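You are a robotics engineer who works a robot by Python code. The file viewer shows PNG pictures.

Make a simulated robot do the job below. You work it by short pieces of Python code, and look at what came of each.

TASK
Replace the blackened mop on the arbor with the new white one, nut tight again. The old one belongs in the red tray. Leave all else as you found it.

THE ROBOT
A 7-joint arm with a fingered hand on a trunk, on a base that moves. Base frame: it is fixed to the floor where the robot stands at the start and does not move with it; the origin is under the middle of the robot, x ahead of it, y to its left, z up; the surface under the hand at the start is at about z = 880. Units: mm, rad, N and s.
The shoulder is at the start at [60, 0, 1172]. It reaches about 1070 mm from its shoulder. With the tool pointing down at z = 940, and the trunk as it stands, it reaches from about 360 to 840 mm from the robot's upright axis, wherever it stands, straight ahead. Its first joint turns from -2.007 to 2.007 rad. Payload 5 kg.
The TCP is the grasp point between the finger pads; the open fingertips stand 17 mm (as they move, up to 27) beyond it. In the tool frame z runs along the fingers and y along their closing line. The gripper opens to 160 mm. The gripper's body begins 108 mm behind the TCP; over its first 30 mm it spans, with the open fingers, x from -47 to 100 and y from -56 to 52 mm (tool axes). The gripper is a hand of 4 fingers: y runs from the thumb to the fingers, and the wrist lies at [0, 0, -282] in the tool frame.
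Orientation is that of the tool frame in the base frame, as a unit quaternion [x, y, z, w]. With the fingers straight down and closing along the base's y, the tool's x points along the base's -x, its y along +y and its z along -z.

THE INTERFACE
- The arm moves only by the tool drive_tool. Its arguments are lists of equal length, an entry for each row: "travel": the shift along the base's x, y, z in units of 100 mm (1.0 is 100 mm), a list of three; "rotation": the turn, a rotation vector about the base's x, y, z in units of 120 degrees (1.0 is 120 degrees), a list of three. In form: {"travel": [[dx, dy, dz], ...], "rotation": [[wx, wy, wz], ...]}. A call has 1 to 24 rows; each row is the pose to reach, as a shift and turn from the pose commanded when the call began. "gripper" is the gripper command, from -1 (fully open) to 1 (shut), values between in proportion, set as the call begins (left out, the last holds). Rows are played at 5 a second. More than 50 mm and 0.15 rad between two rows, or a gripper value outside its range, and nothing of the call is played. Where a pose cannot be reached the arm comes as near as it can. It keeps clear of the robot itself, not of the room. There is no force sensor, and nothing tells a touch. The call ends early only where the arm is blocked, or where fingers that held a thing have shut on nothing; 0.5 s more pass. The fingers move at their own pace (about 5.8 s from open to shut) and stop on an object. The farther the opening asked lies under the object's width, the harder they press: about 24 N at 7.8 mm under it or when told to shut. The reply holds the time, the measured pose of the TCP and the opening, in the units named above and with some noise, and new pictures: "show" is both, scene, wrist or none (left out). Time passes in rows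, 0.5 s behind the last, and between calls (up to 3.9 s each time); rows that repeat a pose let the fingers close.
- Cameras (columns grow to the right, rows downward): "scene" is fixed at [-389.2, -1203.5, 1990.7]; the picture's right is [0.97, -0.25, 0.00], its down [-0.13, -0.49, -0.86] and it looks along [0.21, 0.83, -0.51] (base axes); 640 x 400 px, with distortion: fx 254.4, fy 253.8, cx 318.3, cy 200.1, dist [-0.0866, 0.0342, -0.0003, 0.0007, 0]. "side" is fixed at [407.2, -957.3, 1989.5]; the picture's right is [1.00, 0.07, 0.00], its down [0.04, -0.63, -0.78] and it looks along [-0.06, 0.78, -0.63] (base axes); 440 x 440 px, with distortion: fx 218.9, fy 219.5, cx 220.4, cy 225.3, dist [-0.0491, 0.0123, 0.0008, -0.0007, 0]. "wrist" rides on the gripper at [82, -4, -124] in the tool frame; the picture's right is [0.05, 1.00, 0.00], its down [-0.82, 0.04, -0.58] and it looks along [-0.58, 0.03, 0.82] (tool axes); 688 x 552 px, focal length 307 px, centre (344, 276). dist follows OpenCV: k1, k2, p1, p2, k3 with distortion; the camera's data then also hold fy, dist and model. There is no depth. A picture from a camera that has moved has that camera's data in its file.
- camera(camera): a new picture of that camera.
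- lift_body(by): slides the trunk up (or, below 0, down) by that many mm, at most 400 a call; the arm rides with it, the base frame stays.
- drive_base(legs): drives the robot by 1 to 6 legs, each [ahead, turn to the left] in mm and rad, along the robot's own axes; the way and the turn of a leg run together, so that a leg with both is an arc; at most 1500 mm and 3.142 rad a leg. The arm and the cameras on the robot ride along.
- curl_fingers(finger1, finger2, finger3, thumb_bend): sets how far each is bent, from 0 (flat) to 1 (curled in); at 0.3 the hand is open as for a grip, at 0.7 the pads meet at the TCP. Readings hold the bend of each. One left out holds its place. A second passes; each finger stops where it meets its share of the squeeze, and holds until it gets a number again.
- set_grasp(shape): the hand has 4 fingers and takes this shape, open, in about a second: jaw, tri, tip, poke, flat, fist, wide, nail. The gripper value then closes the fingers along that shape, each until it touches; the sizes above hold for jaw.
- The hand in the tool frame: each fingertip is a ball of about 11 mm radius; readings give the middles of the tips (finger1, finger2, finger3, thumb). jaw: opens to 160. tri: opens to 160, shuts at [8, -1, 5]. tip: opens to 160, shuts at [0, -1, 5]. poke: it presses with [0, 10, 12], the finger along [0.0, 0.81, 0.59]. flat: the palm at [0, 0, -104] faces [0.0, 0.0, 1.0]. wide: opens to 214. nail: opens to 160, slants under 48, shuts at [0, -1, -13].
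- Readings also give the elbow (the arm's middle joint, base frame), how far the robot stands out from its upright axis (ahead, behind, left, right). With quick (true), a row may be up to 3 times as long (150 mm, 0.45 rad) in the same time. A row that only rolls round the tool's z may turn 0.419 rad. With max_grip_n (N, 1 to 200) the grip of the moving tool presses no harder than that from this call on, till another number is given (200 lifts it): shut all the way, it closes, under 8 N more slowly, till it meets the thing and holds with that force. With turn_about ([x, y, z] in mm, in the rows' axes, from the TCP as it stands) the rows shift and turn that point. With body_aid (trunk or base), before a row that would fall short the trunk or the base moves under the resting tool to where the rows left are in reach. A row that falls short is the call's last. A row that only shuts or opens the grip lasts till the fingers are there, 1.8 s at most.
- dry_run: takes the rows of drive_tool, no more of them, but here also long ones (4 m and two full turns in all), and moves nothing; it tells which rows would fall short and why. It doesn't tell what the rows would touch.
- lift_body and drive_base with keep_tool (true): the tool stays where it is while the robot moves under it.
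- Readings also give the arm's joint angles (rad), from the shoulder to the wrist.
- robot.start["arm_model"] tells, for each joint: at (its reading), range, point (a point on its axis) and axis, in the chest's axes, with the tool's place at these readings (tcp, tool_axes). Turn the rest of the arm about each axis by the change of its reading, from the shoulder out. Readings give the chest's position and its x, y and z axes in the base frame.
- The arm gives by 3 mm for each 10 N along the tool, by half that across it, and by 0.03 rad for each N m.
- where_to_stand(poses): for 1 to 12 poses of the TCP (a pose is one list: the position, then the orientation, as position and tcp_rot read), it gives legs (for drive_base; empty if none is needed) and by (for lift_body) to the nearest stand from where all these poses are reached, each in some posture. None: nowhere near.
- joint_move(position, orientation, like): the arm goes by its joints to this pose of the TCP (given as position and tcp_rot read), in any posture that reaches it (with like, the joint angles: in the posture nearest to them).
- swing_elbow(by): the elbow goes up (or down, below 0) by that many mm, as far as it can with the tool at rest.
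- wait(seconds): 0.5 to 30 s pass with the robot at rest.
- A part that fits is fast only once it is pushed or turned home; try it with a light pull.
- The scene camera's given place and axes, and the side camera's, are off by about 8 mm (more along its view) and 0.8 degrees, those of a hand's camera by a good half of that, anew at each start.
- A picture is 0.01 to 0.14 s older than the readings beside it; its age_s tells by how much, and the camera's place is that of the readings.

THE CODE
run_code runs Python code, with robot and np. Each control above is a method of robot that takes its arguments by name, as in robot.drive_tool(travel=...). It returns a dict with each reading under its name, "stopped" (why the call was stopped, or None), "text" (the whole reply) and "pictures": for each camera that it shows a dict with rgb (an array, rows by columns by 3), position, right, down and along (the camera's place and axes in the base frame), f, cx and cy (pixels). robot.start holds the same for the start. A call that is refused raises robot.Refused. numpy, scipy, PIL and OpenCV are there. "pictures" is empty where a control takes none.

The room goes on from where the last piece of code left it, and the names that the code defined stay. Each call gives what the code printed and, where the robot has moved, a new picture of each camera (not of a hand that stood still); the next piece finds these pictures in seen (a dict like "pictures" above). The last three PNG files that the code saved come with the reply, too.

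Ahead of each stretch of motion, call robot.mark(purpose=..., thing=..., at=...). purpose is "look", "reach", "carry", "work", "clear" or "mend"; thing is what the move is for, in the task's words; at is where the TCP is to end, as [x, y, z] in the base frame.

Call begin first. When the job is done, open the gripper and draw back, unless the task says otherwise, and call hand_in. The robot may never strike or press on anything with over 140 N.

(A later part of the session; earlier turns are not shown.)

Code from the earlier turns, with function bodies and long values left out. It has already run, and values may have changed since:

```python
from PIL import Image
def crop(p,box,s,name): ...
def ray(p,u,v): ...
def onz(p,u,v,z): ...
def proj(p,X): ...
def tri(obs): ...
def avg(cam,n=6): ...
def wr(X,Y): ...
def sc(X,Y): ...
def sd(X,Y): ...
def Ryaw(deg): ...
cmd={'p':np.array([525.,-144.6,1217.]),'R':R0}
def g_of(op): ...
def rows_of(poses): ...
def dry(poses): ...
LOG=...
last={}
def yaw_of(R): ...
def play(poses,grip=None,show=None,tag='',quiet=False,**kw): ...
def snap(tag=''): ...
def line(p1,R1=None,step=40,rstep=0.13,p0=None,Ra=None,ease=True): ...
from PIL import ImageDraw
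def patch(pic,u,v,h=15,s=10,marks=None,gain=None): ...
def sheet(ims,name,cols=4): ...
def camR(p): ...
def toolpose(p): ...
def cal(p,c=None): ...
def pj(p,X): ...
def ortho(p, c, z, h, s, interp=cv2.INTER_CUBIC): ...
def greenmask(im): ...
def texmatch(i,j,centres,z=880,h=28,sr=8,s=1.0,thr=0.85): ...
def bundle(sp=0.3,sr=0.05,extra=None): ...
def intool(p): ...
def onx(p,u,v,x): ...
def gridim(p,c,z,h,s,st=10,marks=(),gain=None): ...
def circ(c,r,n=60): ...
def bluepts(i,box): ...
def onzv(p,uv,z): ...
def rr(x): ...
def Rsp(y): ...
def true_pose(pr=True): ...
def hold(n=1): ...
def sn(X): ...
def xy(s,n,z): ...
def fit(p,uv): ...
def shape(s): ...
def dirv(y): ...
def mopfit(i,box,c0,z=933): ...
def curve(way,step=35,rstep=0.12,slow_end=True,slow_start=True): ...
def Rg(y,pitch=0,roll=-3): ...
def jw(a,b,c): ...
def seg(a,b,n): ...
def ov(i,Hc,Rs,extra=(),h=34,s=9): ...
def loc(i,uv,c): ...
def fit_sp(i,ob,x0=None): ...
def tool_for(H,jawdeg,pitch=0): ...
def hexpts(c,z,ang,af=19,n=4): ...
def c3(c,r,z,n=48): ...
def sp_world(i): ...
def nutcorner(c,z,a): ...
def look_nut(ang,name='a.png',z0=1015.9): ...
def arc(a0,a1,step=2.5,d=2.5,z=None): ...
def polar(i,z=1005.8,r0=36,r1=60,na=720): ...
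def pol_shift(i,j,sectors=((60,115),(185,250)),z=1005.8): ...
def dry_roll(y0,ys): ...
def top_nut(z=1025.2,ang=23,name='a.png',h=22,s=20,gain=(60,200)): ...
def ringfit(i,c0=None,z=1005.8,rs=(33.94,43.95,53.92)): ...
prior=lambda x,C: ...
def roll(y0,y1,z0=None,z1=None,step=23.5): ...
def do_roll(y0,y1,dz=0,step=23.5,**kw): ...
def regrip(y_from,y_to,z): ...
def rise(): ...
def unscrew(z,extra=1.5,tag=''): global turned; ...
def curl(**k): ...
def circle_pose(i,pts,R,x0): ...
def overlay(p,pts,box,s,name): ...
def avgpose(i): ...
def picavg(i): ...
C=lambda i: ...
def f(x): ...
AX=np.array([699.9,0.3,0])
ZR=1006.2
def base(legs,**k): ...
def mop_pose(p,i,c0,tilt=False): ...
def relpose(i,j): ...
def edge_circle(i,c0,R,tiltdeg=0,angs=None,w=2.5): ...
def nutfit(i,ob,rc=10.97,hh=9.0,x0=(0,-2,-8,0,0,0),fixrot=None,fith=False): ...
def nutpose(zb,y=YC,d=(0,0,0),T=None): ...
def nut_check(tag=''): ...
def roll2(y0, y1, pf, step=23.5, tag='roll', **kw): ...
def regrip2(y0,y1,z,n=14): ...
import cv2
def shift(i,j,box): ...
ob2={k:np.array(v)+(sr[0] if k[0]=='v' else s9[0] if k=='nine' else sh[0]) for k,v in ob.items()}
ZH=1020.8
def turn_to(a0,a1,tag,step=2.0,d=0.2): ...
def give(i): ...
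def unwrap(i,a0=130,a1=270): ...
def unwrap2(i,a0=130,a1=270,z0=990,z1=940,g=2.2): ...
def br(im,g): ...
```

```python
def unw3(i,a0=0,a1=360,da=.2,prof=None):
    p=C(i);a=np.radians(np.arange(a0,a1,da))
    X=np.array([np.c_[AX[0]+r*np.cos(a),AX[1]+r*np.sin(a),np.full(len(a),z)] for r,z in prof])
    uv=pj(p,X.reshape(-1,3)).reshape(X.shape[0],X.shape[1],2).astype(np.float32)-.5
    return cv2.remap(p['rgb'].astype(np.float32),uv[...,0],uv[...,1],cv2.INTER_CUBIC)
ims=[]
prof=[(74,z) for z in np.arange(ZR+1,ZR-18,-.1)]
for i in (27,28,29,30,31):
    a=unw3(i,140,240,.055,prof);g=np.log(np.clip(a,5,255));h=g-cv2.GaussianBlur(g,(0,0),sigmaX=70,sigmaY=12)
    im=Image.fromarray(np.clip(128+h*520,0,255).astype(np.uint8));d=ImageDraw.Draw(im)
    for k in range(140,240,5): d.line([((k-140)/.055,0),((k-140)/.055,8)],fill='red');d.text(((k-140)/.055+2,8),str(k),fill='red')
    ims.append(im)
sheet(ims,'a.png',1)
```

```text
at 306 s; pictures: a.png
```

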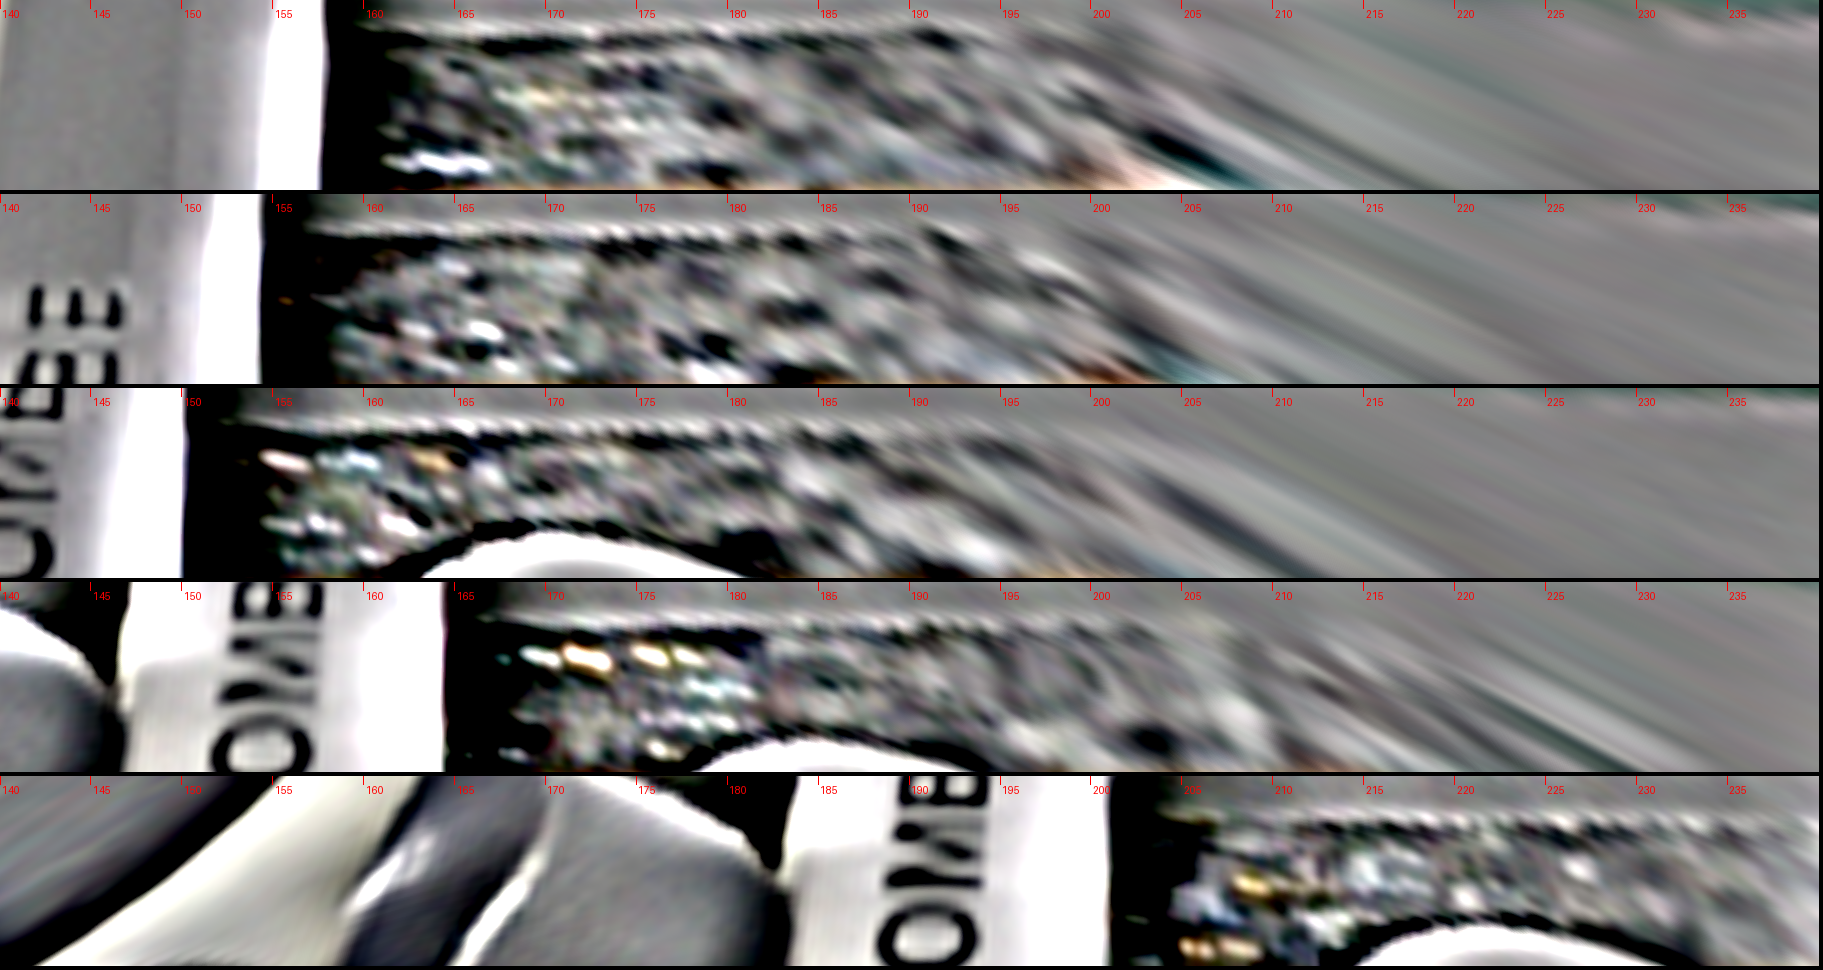

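```python
ims=[];prof=[(74,z) for z in np.arange(967,948,-.1)];Hs={}
for i in (24,25,26,32,33,101,102):
    a=unw3(i,110,200,.05,prof);g=np.log(np.clip(a,5,255)).mean(2);h=g-cv2.GaussianBlur(g,(0,0),sigmaX=80,sigmaY=.1);Hs[i]=h
    im=Image.fromarray(np.clip(128+h*700,0,255).astype(np.uint8)).convert('RGB');d=ImageDraw.Draw(im)
    for k in range(110,200,5): d.line([((k-110)/.05,0),((k-110)/.05,8)],fill='red');d.text(((k-110)/.05+2,8),str(k),fill='red')
    ims.append(im)
sheet(ims,'a.png',1)
for i in Hs:
    r=cv2.matchTemplate(Hs[i],Hs[25][25:-25,800:1400],cv2.TM_CCOEFF_NORMED);_,s,_,l=cv2.minMaxLoc(r);print(i,(l[0]-800)*.05,s)
```

```text
24 0.65 0.4188167154788971
25 0.0 1.0
26 10.200000000000001 0.27941325306892395
32 7.300000000000001 0.3673917353153229
33 11.05 0.28624024987220764
101 1.05 0.5546541810035706
102 0.75 0.3524860739707947
at 306 s; pictures: a.png
```

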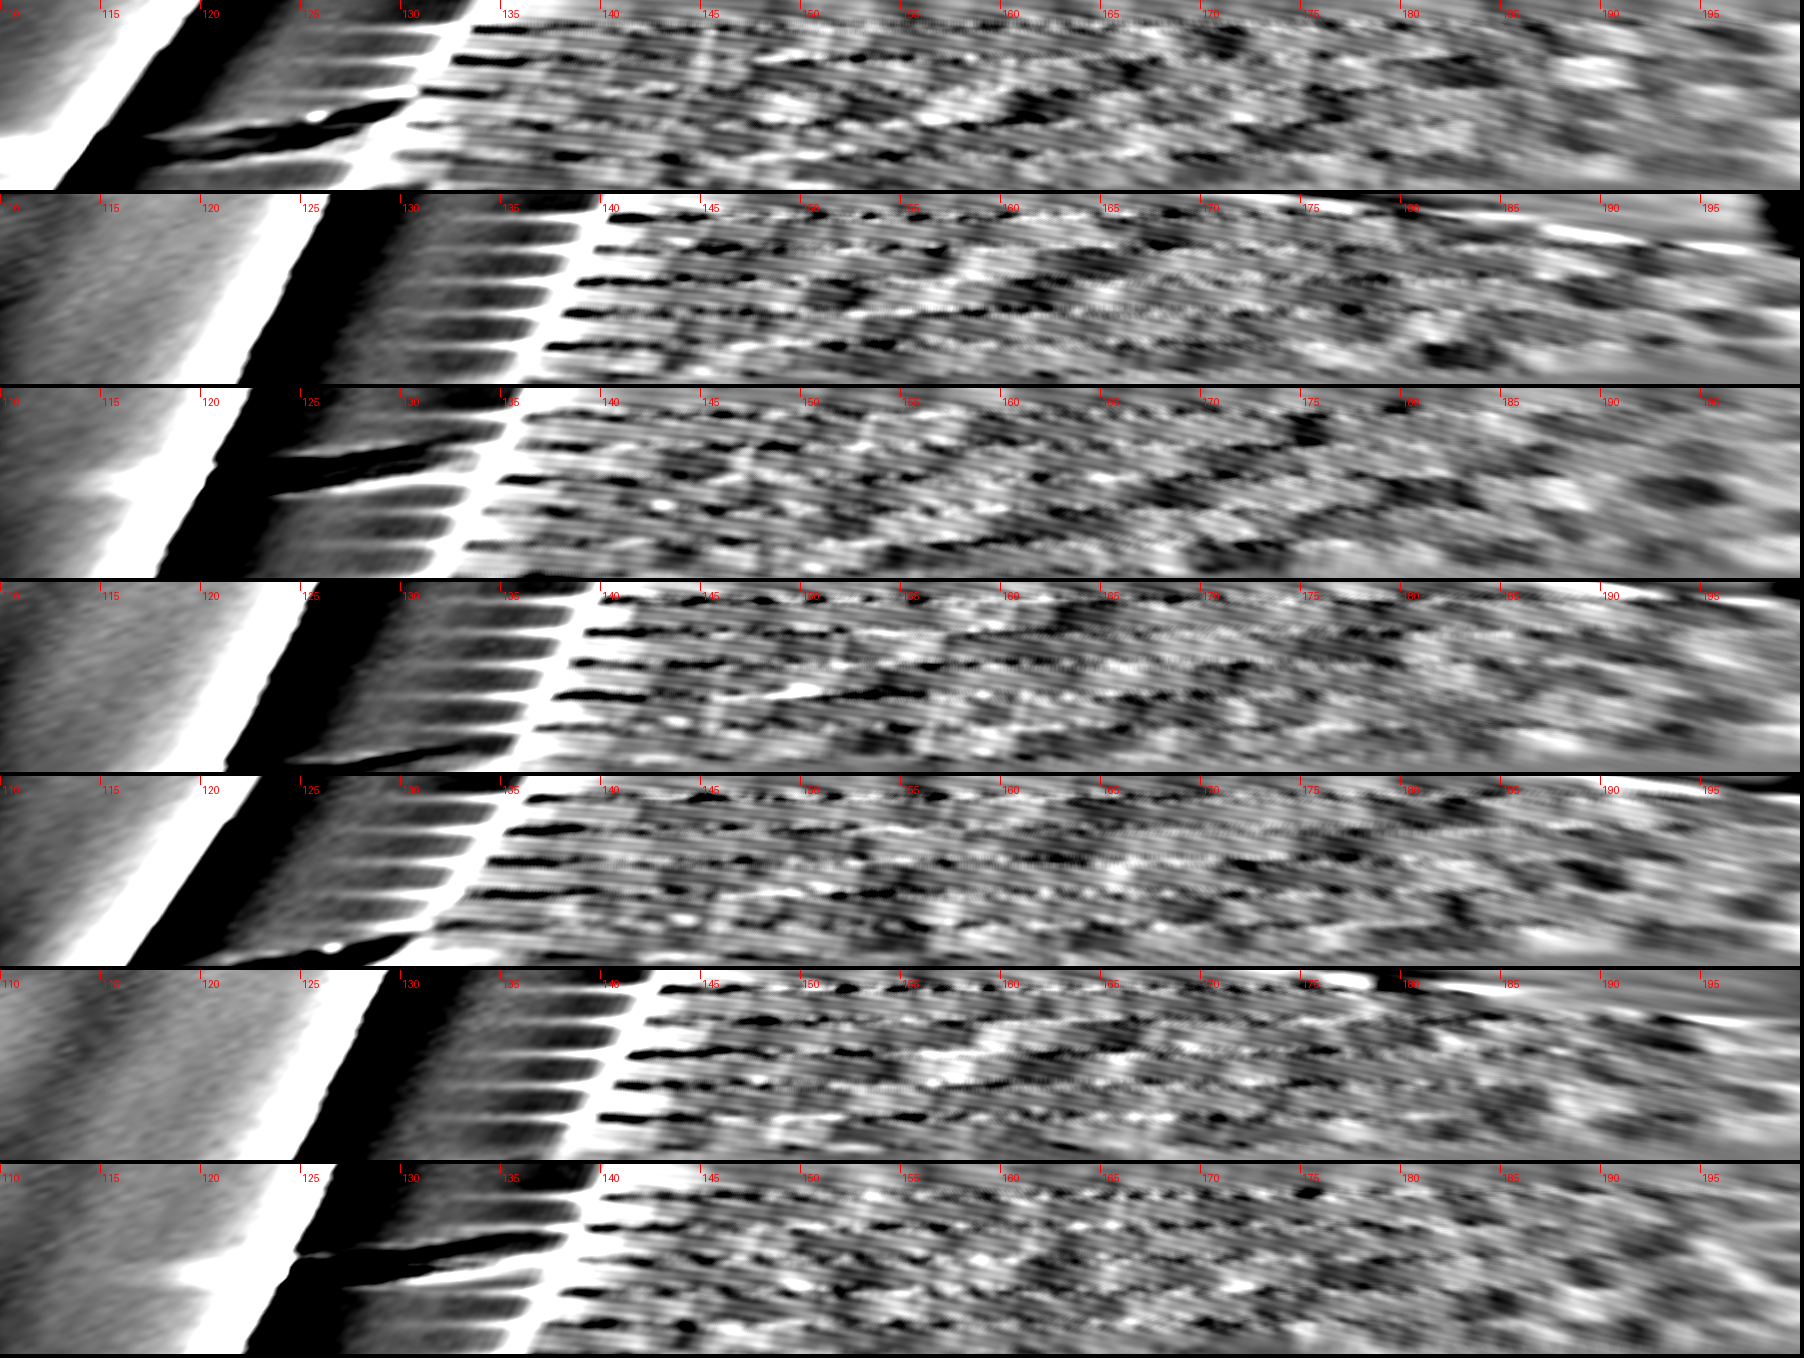

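```python
JB=4.8
P=[tool_for(AX-d*dirv(6)-1.0*dirv(96)+[0,0,ZH+.3+dz],a) for d,dz,a in ((.3,0,3.8),(.5,0,JB),(5,0,JB),(13,0,JB),(23,.5,JB),(34,3,JB),(42,8,JB))]
robot.mark(purpose='clear',thing='nut',at=P[-1][0].tolist())
play(P,show='wrist',tag='off nut');i=len(LOG)-1
print(give(i),last['fingertips'],shift(104,i,(304,28,404,132)),shift(104,i,(332,366,354,390)))
look_nut(6)
```

```text
off nut t 307.9 pos [526.4, 16.1, 1031.9] dp [-0.5 -1.5  0. ] dR [-0.02  0.13 -0.41] open 14.5 q [-0.616, 0.145, -0.428, 2.182, -0.126, 0.923, -1.114]
LOG 113 off nut
(array([-0.43, -0.92, -0.2 ]), array([-0.01,  0.2 , -0.36])) [[30.3, 16.0, 5.9], [0.1, 17.0, 6.5], [-30.9, 16.8, 5.8], [0.4, -20.4, 3.6]] (array([-0.38, -0.62]), 0.9279263019561768) (array([-2.  ,  0.75]), 0.9651644229888916)
jaw centre - axis [ -40.9    -6.68 1028.84] jaw dir [ 4.47  0.25 -0.05]
at 308 s; pictures: scene, wrist, side, a.png
```

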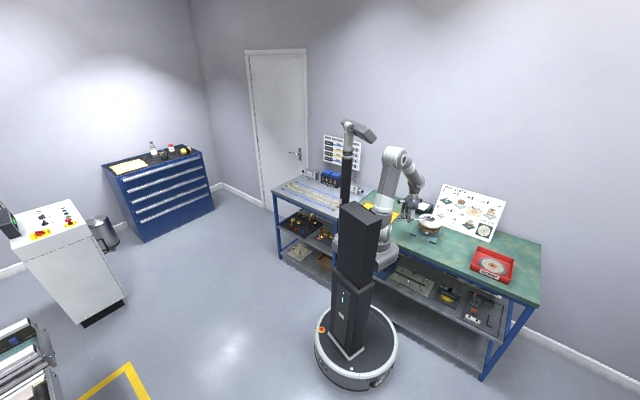

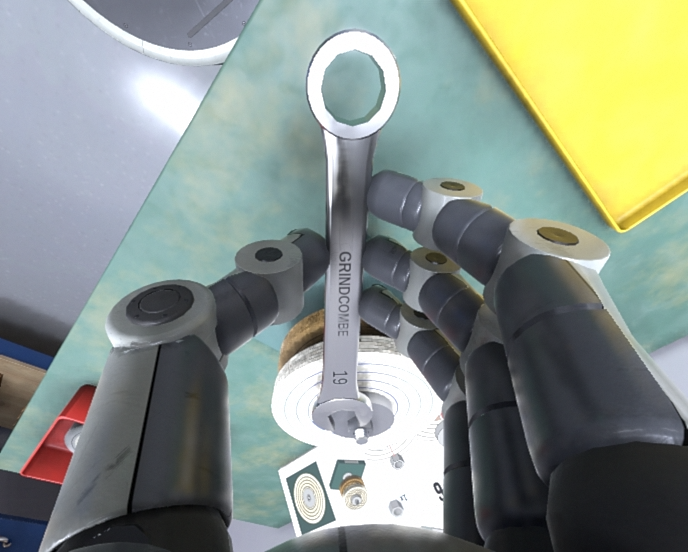

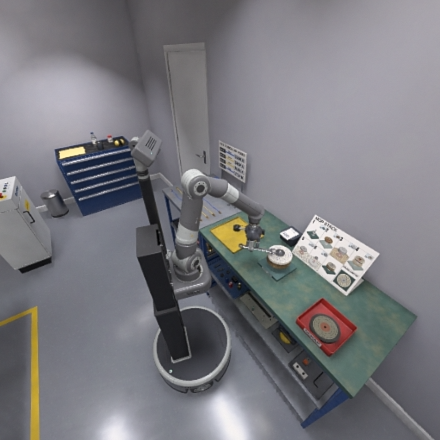

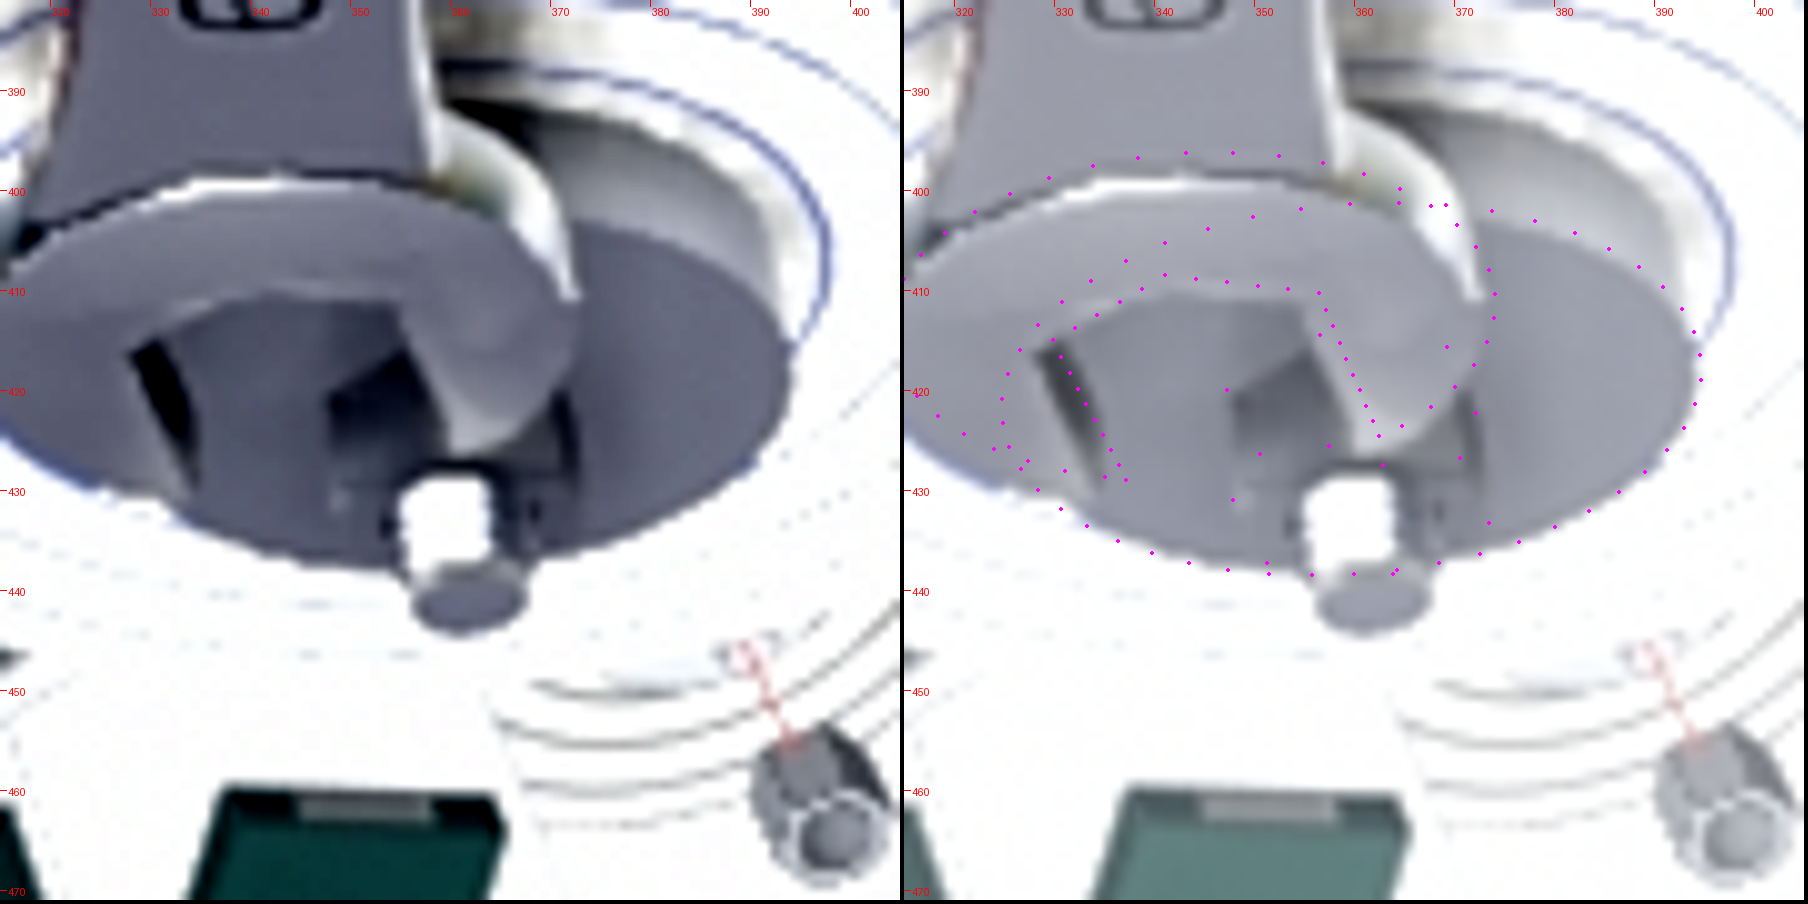

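```python
def cap(i,u,v,ru=17,rv=12):
    g=LOG[i]['pic']['rgb'].astype(float).mean(2)[v-rv:v+rv,u-ru:u+ru];S=8
    G=cv2.resize(g,None,fx=S,fy=S,interpolation=cv2.INTER_CUBIC)
    c=G[rv*S-8:rv*S+8,ru*S-16:ru*S+16].mean();hi=np.percentile(G,70)
    m=(G<(c+hi)/2).astype(np.uint8);n,l=cv2.connectedComponents(m);ys,xs=np.nonzero(l==l[rv*S,ru*S])
    return round(u-ru+xs.mean()/S,2),round(v-rv+ys.mean()/S,2),round(len(xs)/S/S)
def edges(i,v0,v1):
    g=LOG[i]['pic']['rgb'].astype(float)[v0:v1,310:385].mean((0,2));return g
for i in [26,27,28,29,30,31]+list(range(102,114)):
    print(i,LOG[i]['tag'].ljust(10),'thumb',cap(i,269,255),'f1',cap(i,453,186,22,9),'f2',cap(i,436,258,16,9),give(i)[0][1].round(2),give(i)[1][2].round(2))
```

```text
26 jaw lift   thumb (np.float64(269.2), np.float64(255.28), 321) f1 (np.float64(454.17), np.float64(186.32), 173) f2 (np.float64(437.36), np.float64(258.25), 204) 1.16 0.01
27 pre-engage thumb (np.float64(269.22), np.float64(255.24), 319) f1 (np.float64(454.13), np.float64(186.33), 176) f2 (np.float64(437.32), np.float64(258.33), 201) 0.66 -0.08
28 at nut     thumb (np.float64(269.2), np.float64(255.24), 318) f1 (np.float64(454.15), np.float64(186.31), 174) f2 (np.float64(437.28), np.float64(258.28), 199) 0.39 -0.12
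29 on nut     thumb (np.float64(268.91), np.float64(255.15), 318) f1 (np.float64(454.07), np.float64(186.35), 173) f2 (np.float64(436.9), np.float64(258.29), 197) 0.26 -0.13
30 turn1      thumb (np.float64(269.07), np.float64(255.07), 312) f1 (np.float64(454.15), np.float64(186.37), 174) f2 (np.float64(436.89), np.float64(258.2), 185) 0.03 -0.12
31 turn2      thumb (np.float64(268.99), np.float64(254.97), 310) f1 (np.float64(454.14), np.float64(186.19), 162) f2 (np.float64(436.83), np.float64(257.88), 190) -1.61 0.24
102 jaw lift   thumb (np.float64(269.77), np.float64(254.84), 317) f1 (np.float64(454.24), np.float64(186.35), 174) f2 (np.float64(437.5), np.float64(258.18), 191) -1.56 -0.15
103 pre-engage thumb (np.float64(269.93), np.float64(254.59), 303) f1 (np.float64(454.17), np.float64(186.2), 167) f2 (np.float64(437.24), np.float64(258.07), 180) -0.87 -0.25
104 at nut     thumb (np.float64(269.9), np.float64(254.59), 303) f1 (np.float64(454.09), np.float64(186.18), 165) f2 (np.float64(437.25), np.float64(258.04), 180) -0.49 -0.32
105 on nut     thumb (np.float64(269.89), np.float64(254.6), 303) f1 (np.float64(454.25), np.float64(186.23), 166) f2 (np.float64(437.18), np.float64(258.03), 179) 0.4 -0.31
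106 tight1     thumb (np.float64(269.67), np.float64(254.59), 301) f1 (np.float64(453.43), np.float64(186.17), 166) f2 (np.float64(437.13), np.float64(258.11), 182) -0.54 0.14
107 tight2     thumb (np.float64(269.57), np.float64(254.69), 305) f1 (np.float64(453.08), np.float64(186.08), 166) f2 (np.float64(436.96), np.float64(258.14), 184) -0.91 0.03
108 tight3     thumb (np.float64(269.4), np.float64(254.54), 302) f1 (np.float64(452.44), np.float64(186.12), 167) f2 (np.float64(436.81), np.float64(258.43), 192) -2.8 0.1
109 tight4     thumb (np.float64(269.32), np.float64(254.55), 303) f1 (np.float64(452.21), np.float64(186.1), 167) f2 (np.float64(436.75), np.float64(258.26), 187) -2.35 -0.05
110 tight5     thumb (np.float64(268.91), np.float64(254.6), 311) f1 (np.float64(451.67), np.float64(186.11), 167) f2 (np.float64(436.47), np.float64(258.2), 185) -2.41 0.11
111 tight6     thumb (np.float64(268.63), np.float64(254.58), 313) f1 (np.float64(451.14), np.float64(186.13), 169) f2 (np.float64(435.9), np.float64(258.4), 195) -3.41 0.09
112 tight7     thumb (np.float64(268.35), np.float64(254.58), 314) f1 (np.float64(450.7), np.float64(186.12), 170) f2 (np.float64(435.75), np.float64(258.29), 183) -2.76 0.17
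113 off nut    thumb (np.float64(268.69), np.float64(254.59), 312) f1 (np.float64(452.49), np.float64(186.08), 177) f2 (np.float64(436.18), np.float64(258.17), 188) -0.92 -0.36
at 308 s; pictures: none, as the robot has not moved
```

```python
ob3={k:np.array(v)+((-.38,-.62) if k[0]=='v' else (-2.0,.75) if k=='nine' else (-2.3,.9)) for k,v in ob2.items()}
hT,RT=fit_sp(113,ob3)
JA=6.3
print('lat now',(sp_world(113)[0]-AX)@dirv(JA+90),'cmd lat',(cmd['p']+cmd['R'].apply(hT)-AX)@dirv(JA+90))
pe,Re=tool_for(AX+0.2*dirv(JA+90)-20*dirv(JA)+[0,0,ZH+.4],JA)
robot.mark(purpose='work',thing='nut',at=tool_for(AX+[0,0,ZH],JA)[0].tolist())
play(curve([tool_for(AX-32*dirv(JA)+[0,0,ZH+2],JA),(pe,Re)],step=9),show='wrist',tag='at nut')
look_nut(6);i=len(LOG)-1;print('lat',(sp_world(i)[0]-AX)@dirv(JA+90),give(i))
```

```text
spanner in tool [-133.05    3.85    4.3     1.59    0.71   -3.26] max err 0.81 sd [0.04 0.09 0.1  0.02 0.08 0.58]
lat now -3.708800241548158 cmd lat -2.33940071501716
at nut t 309.1 pos [547.1, 17.7, 1024.1] dp [-1.2 -0.4  0.3] dR [ 0.15  0.34 -0.48] open 14.2 q [-0.565, 0.202, -0.422, 2.138, -0.063, 0.915, -1.229]
LOG 114 at nut
jaw centre - axis [ -21.19   -1.43 1019.27] jaw dir [6.02 0.49 0.13]
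lat 0.900431770264249 (array([1.25, 0.14, 0.26]), array([ 0.18,  0.42, -0.36]))
at 309 s; pictures: scene, wrist, side, a.png
```

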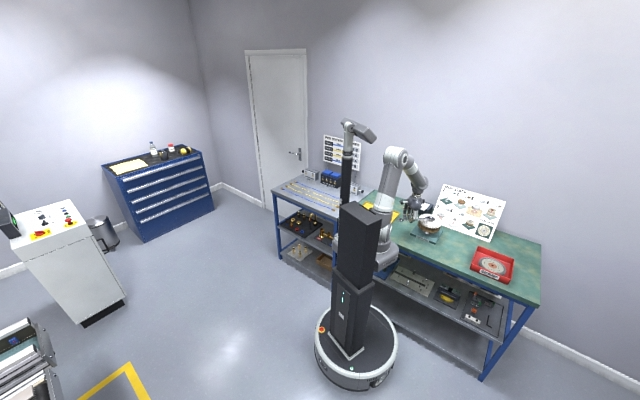

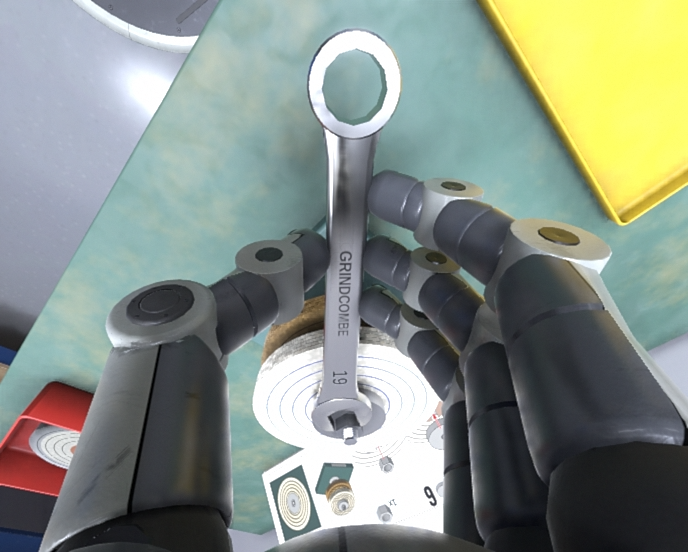

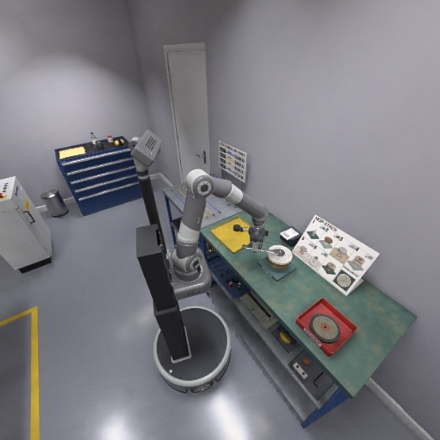

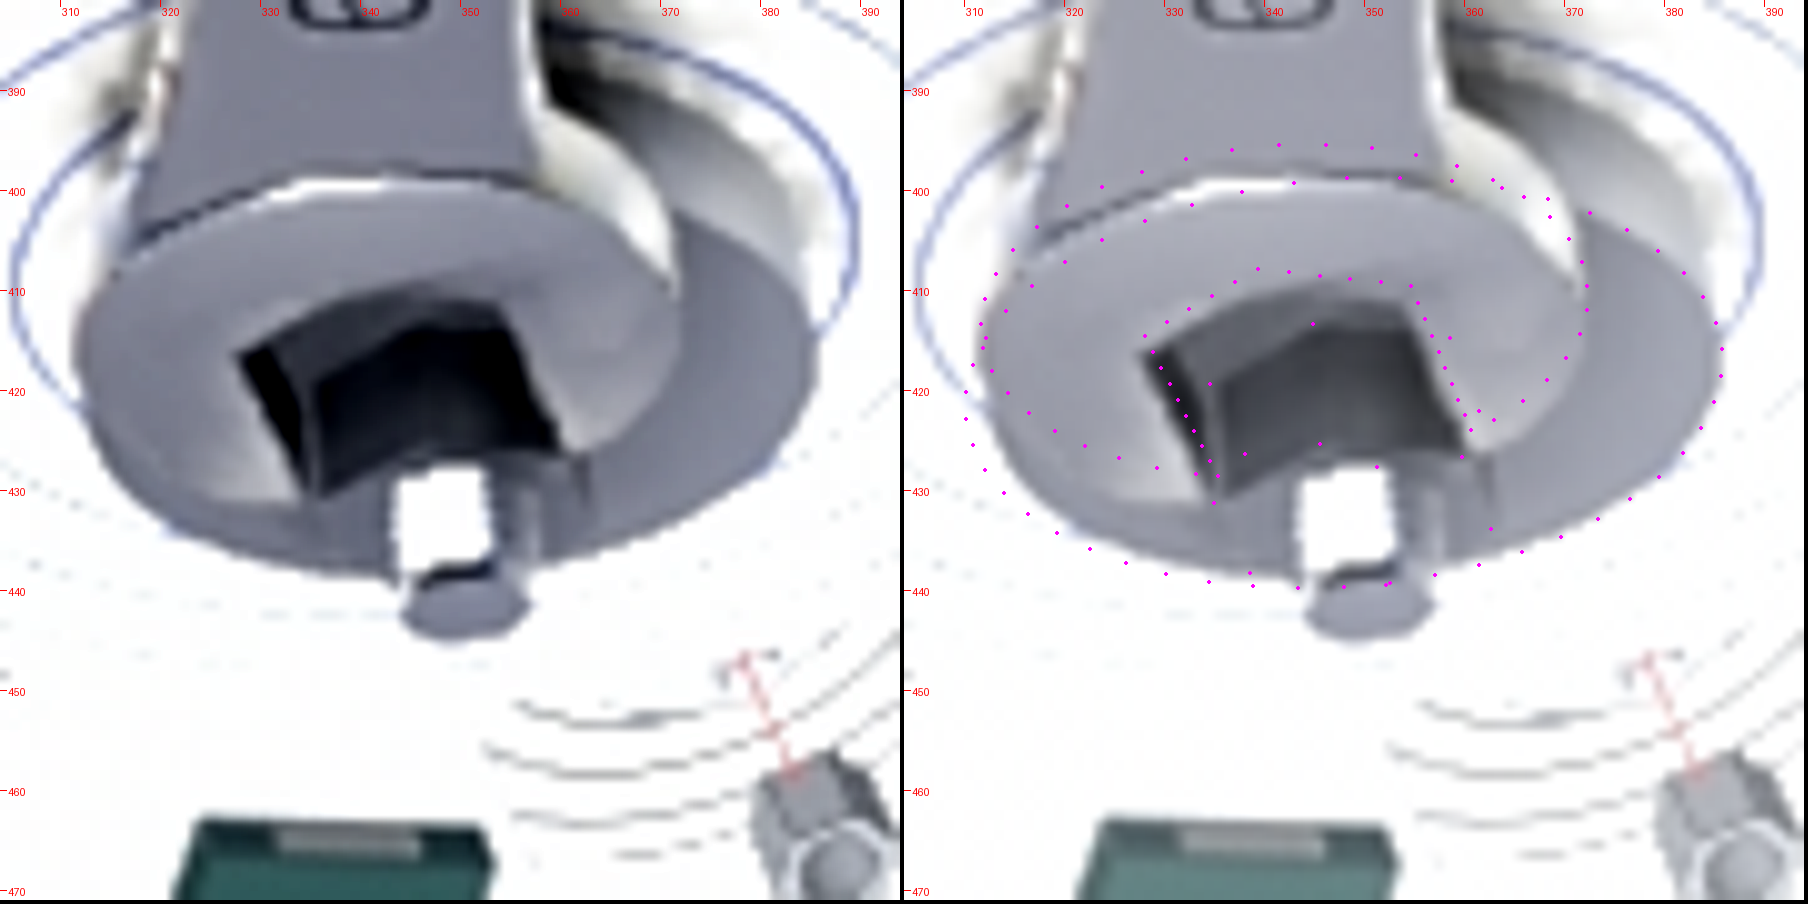

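```python
pe,Re=tool_for(AX+0.2*dirv(JA+90)+.3*dirv(JA)+[0,0,ZH+.3],JA)
play(line(pe,Re,step=5),show='wrist',tag='on nut')
look_nut(6);i=len(LOG)-1;print(give(i),cap(i,269,255),cap(i,453,186,22,9),shift(113,i,(304,28,404,132)))
```

```text
on nut t 310.7 pos [567.6, 20.5, 1022.8] dp [-0.9  0.1 -0.9] dR [ 0.39  0.44 -0.47] open 14.3 q [-0.536, 0.246, -0.419, 2.084, -0.047, 0.934, -1.269]
LOG 115 on nut
jaw centre - axis [  -1.      0.29 1019.64] jaw dir [5.9  0.4  0.23]
(array([1.1 , 0.32, 0.74]), array([ 0.33,  0.39, -0.43])) (np.float64(268.97), np.float64(254.71), 316) (np.float64(453.5), np.float64(186.21), 172) (array([ 1.5, -1. ]), 0.9547241926193237)
at 311 s; pictures: scene, wrist, side, a.png
```

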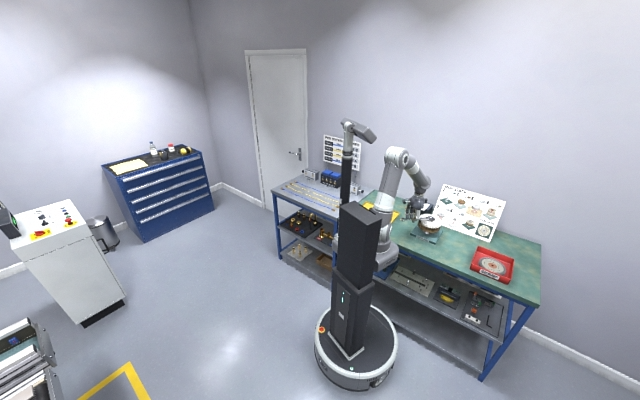

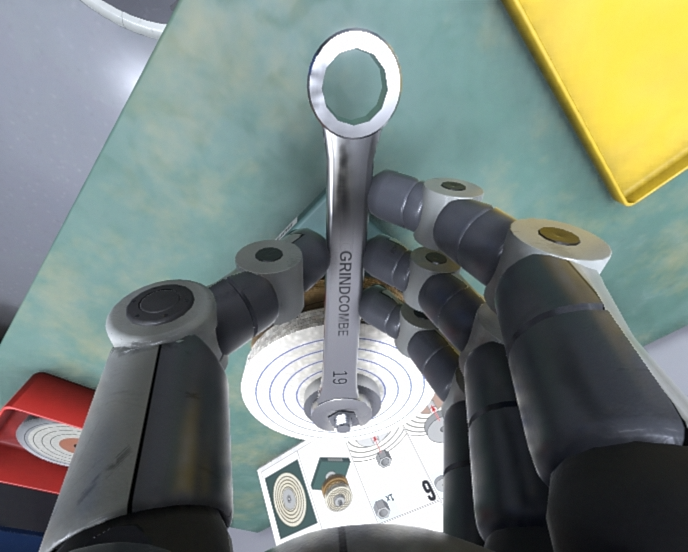

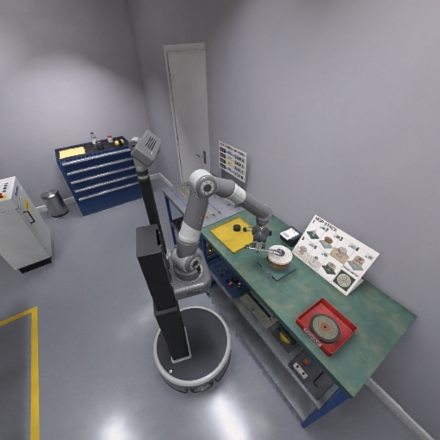

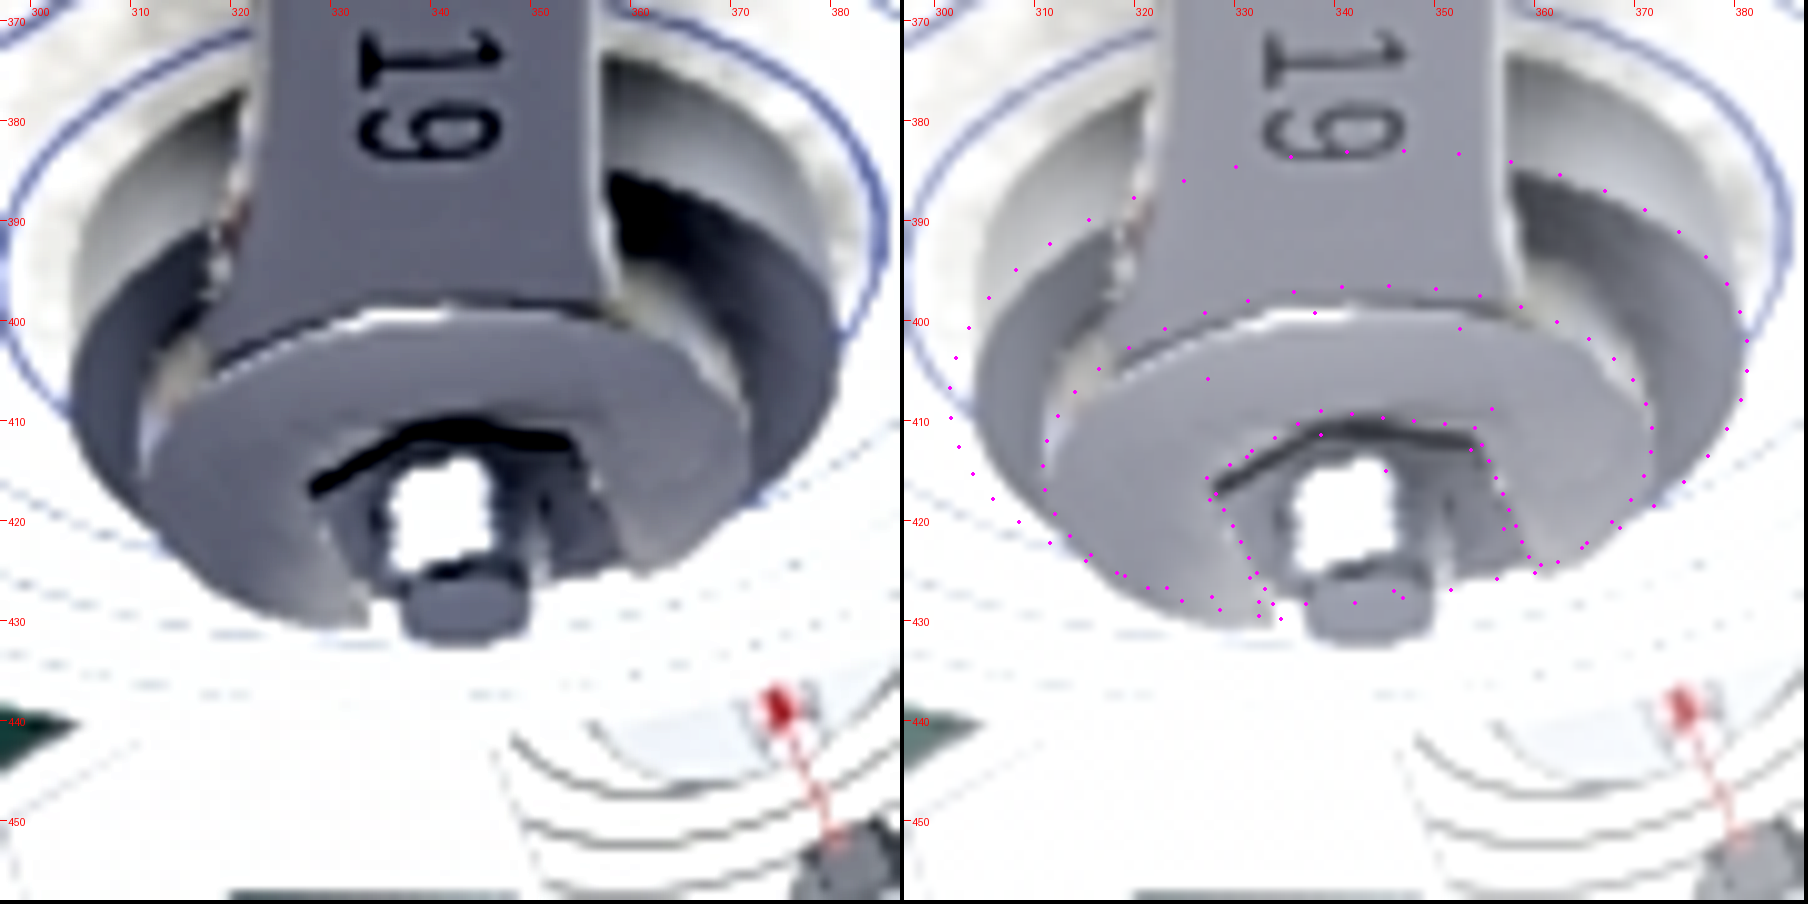

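```python
def turn2(a0,a1,tag,step=2.0,ff0=0,ff1=0):
    n=int(np.ceil(abs(a1-a0)/step));P=[tool_for(AX+.3*dirv(a)+f*dirv(a+75)+[0,0,ZH+.3],a) for a,f in zip(np.linspace(a0,a1,n+1)[1:],np.linspace(ff0,ff1,n+1)[1:])]
    robot.mark(purpose='work',thing='nut',at=P[-1][0].tolist())
    play(P,show='wrist',tag=tag,quiet=True);i=len(LOG)-1;g,w=give(i);th=cap(i,int(TH[0]),255);TH[0]=th[0]
    print(a1,'give',g,'dR',w,'thumb',th[0],'ring',shift(115,i,(304,28,404,132))[0],last['opening'],last['fingertips']);return g,w,th[0]
TH=[269];A=JA;ff=0
for a1 in (-3,-9,-15):
    g,w,th=turn2(A,a1,'pull',ff0=ff,ff1=1.5);A=a1;ff=1.5
    if last['stopped'] or g[1]<-6 or w[2]>1.2 or th<264.5: break
look_nut(A+3)
```

```text
LOG 116 pull
-3 give [ 0.74 -2.9   0.29] dR [-0.35  0.6  -0.02] thumb 267.78 ring [-6.25 -0.5 ] 14.4 [[30.3, 15.6, 5.7], [0.2, 16.0, 6.7], [-30.9, 16.8, 5.8], [0.2, -20.8, 3.4]]
LOG 117 pull
-9 give [ 1.11 -4.46 -0.14] dR [-0.15  0.35  0.05] thumb 267.16 ring [-7.88 -0.62] 14.4 [[30.3, 15.6, 5.7], [0.2, 16.0, 6.7], [-30.9, 16.8, 5.8], [0.2, -20.8, 3.4]]
LOG 118 pull
-15 give [ 1.38 -4.75  0.7 ] dR [-0.13  0.63  0.16] thumb 266.62 ring [-10.62  -0.88] 14.4 [[29.7, 14.0, 5.6], [0.2, 16.0, 6.7], [-30.9, 16.8, 5.8], [0.2, -20.8, 3.4]]
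jaw centre - axis [  -2.61   -2.01 1018.87] jaw dir [-14.84   0.47  -0.46]
at 314 s; pictures: scene, wrist, side, a.png
```

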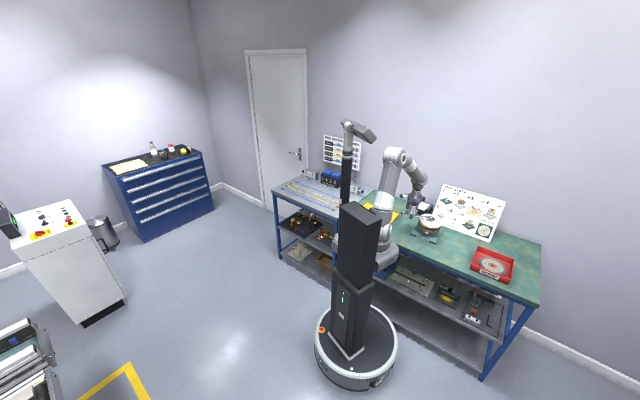

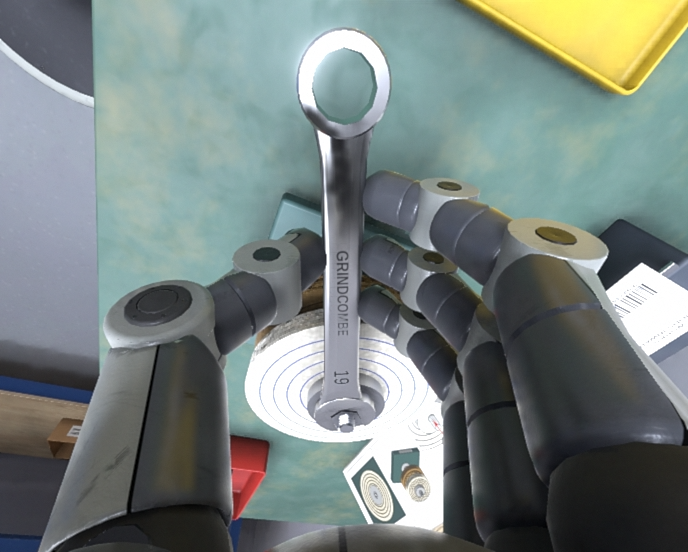

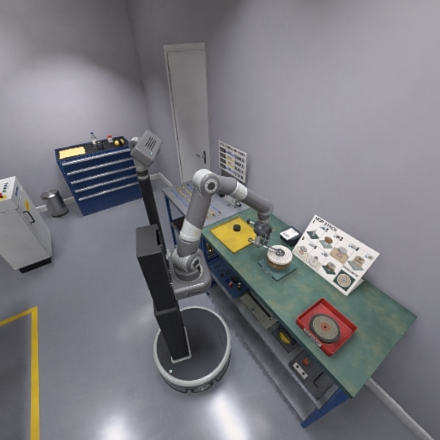

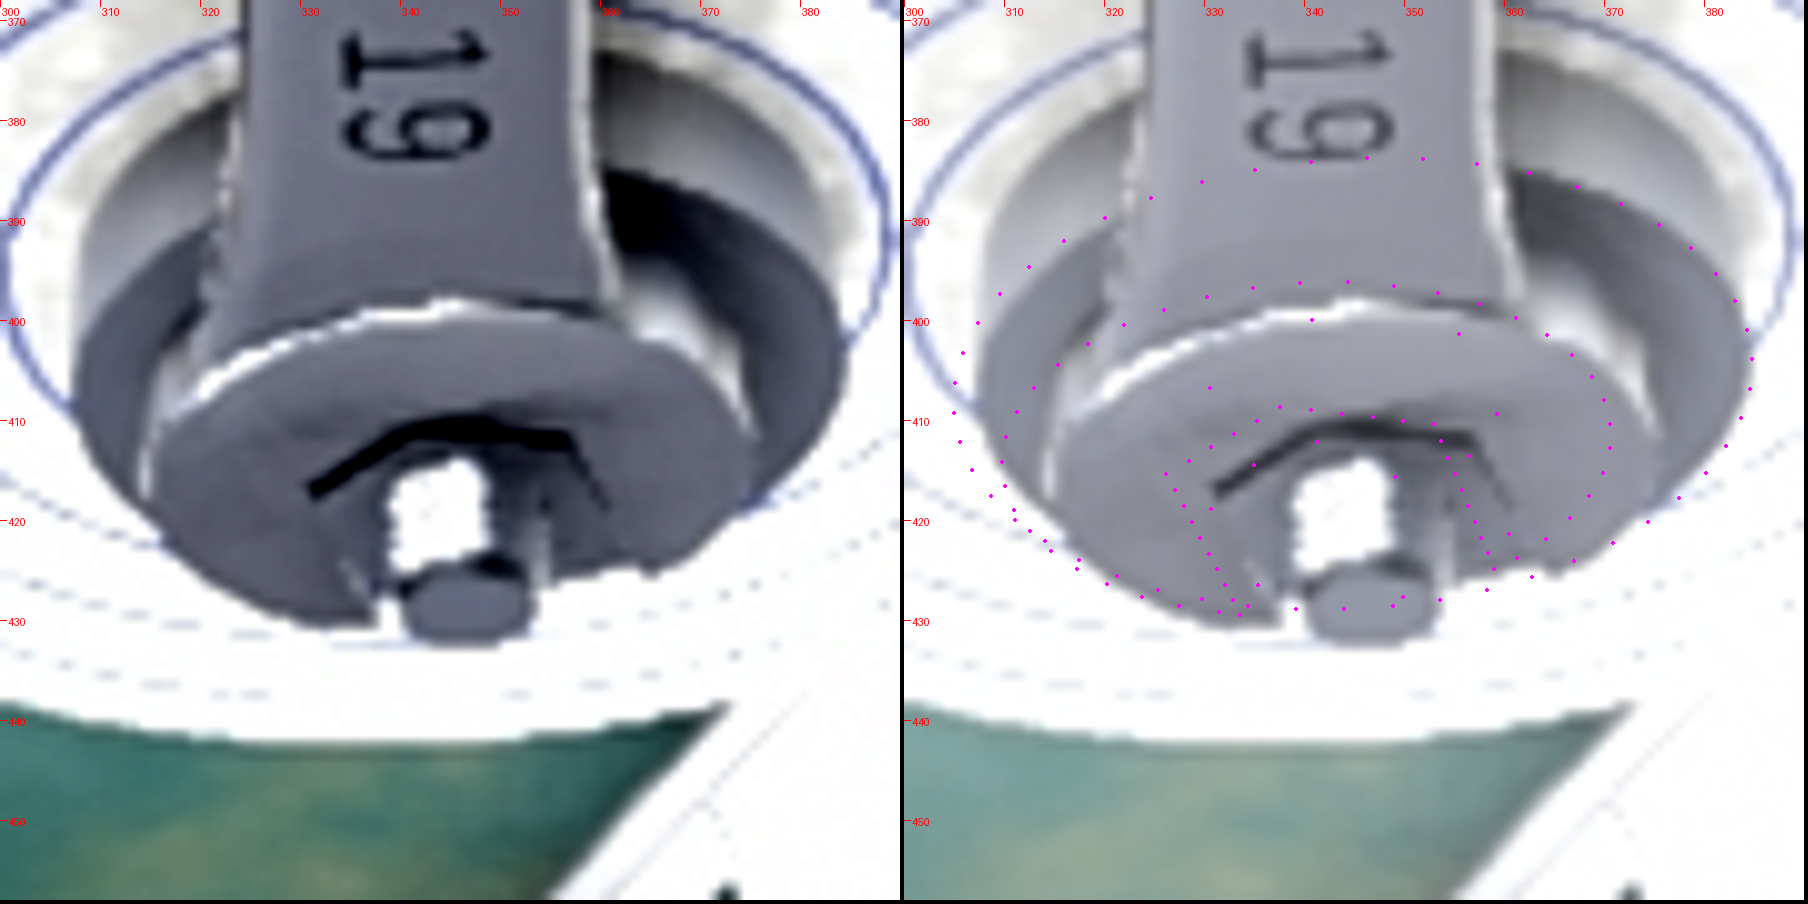

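```python
for a1,f in ((-20,2),(-25,2.5),(-30,3)):
    g,w,th=turn2(A,a1,'pull',ff0=ff,ff1=f);A=a1;ff=f
    if last['stopped'] or g[1]<-8 or w[2]>1.5 or th<261.5: break
look_nut(A+4.5)
```

```text
LOG 119 pull
-20 give [ 0.79 -5.03  0.54] dR [-0.09  0.34  0.13] thumb 266.13 ring [-11.88  -0.75] 14.5 [[29.9, 14.6, 6.0], [-0.2, 14.7, 6.0], [-30.9, 16.8, 5.8], [0.2, -20.8, 3.4]]
LOG 120 pull
-25 give [ 1.29 -6.23  1.16] dR [-0.04  0.58  0.23] thumb 265.85 ring [-12.75  -1.25] 14.6 [[29.9, 14.6, 6.0], [-0.2, 14.7, 6.0], [-30.0, 15.4, 6.3], [0.1, -22.0, 3.4]]
LOG 121 pull
-30 give [ 0.69 -6.28  0.8 ] dR [-0.12  0.5   0.3 ] thumb 265.2 ring [-13.62  -1.25] 14.0 [[29.9, 13.9, 5.8], [-0.2, 14.7, 6.0], [-30.0, 15.4, 6.3], [0.1, -22.0, 3.4]]
jaw centre - axis [  -2.33   -1.41 1018.38] jaw dir [-29.64   0.36  -0.51]
at 317 s; pictures: scene, wrist, side, a.png
```

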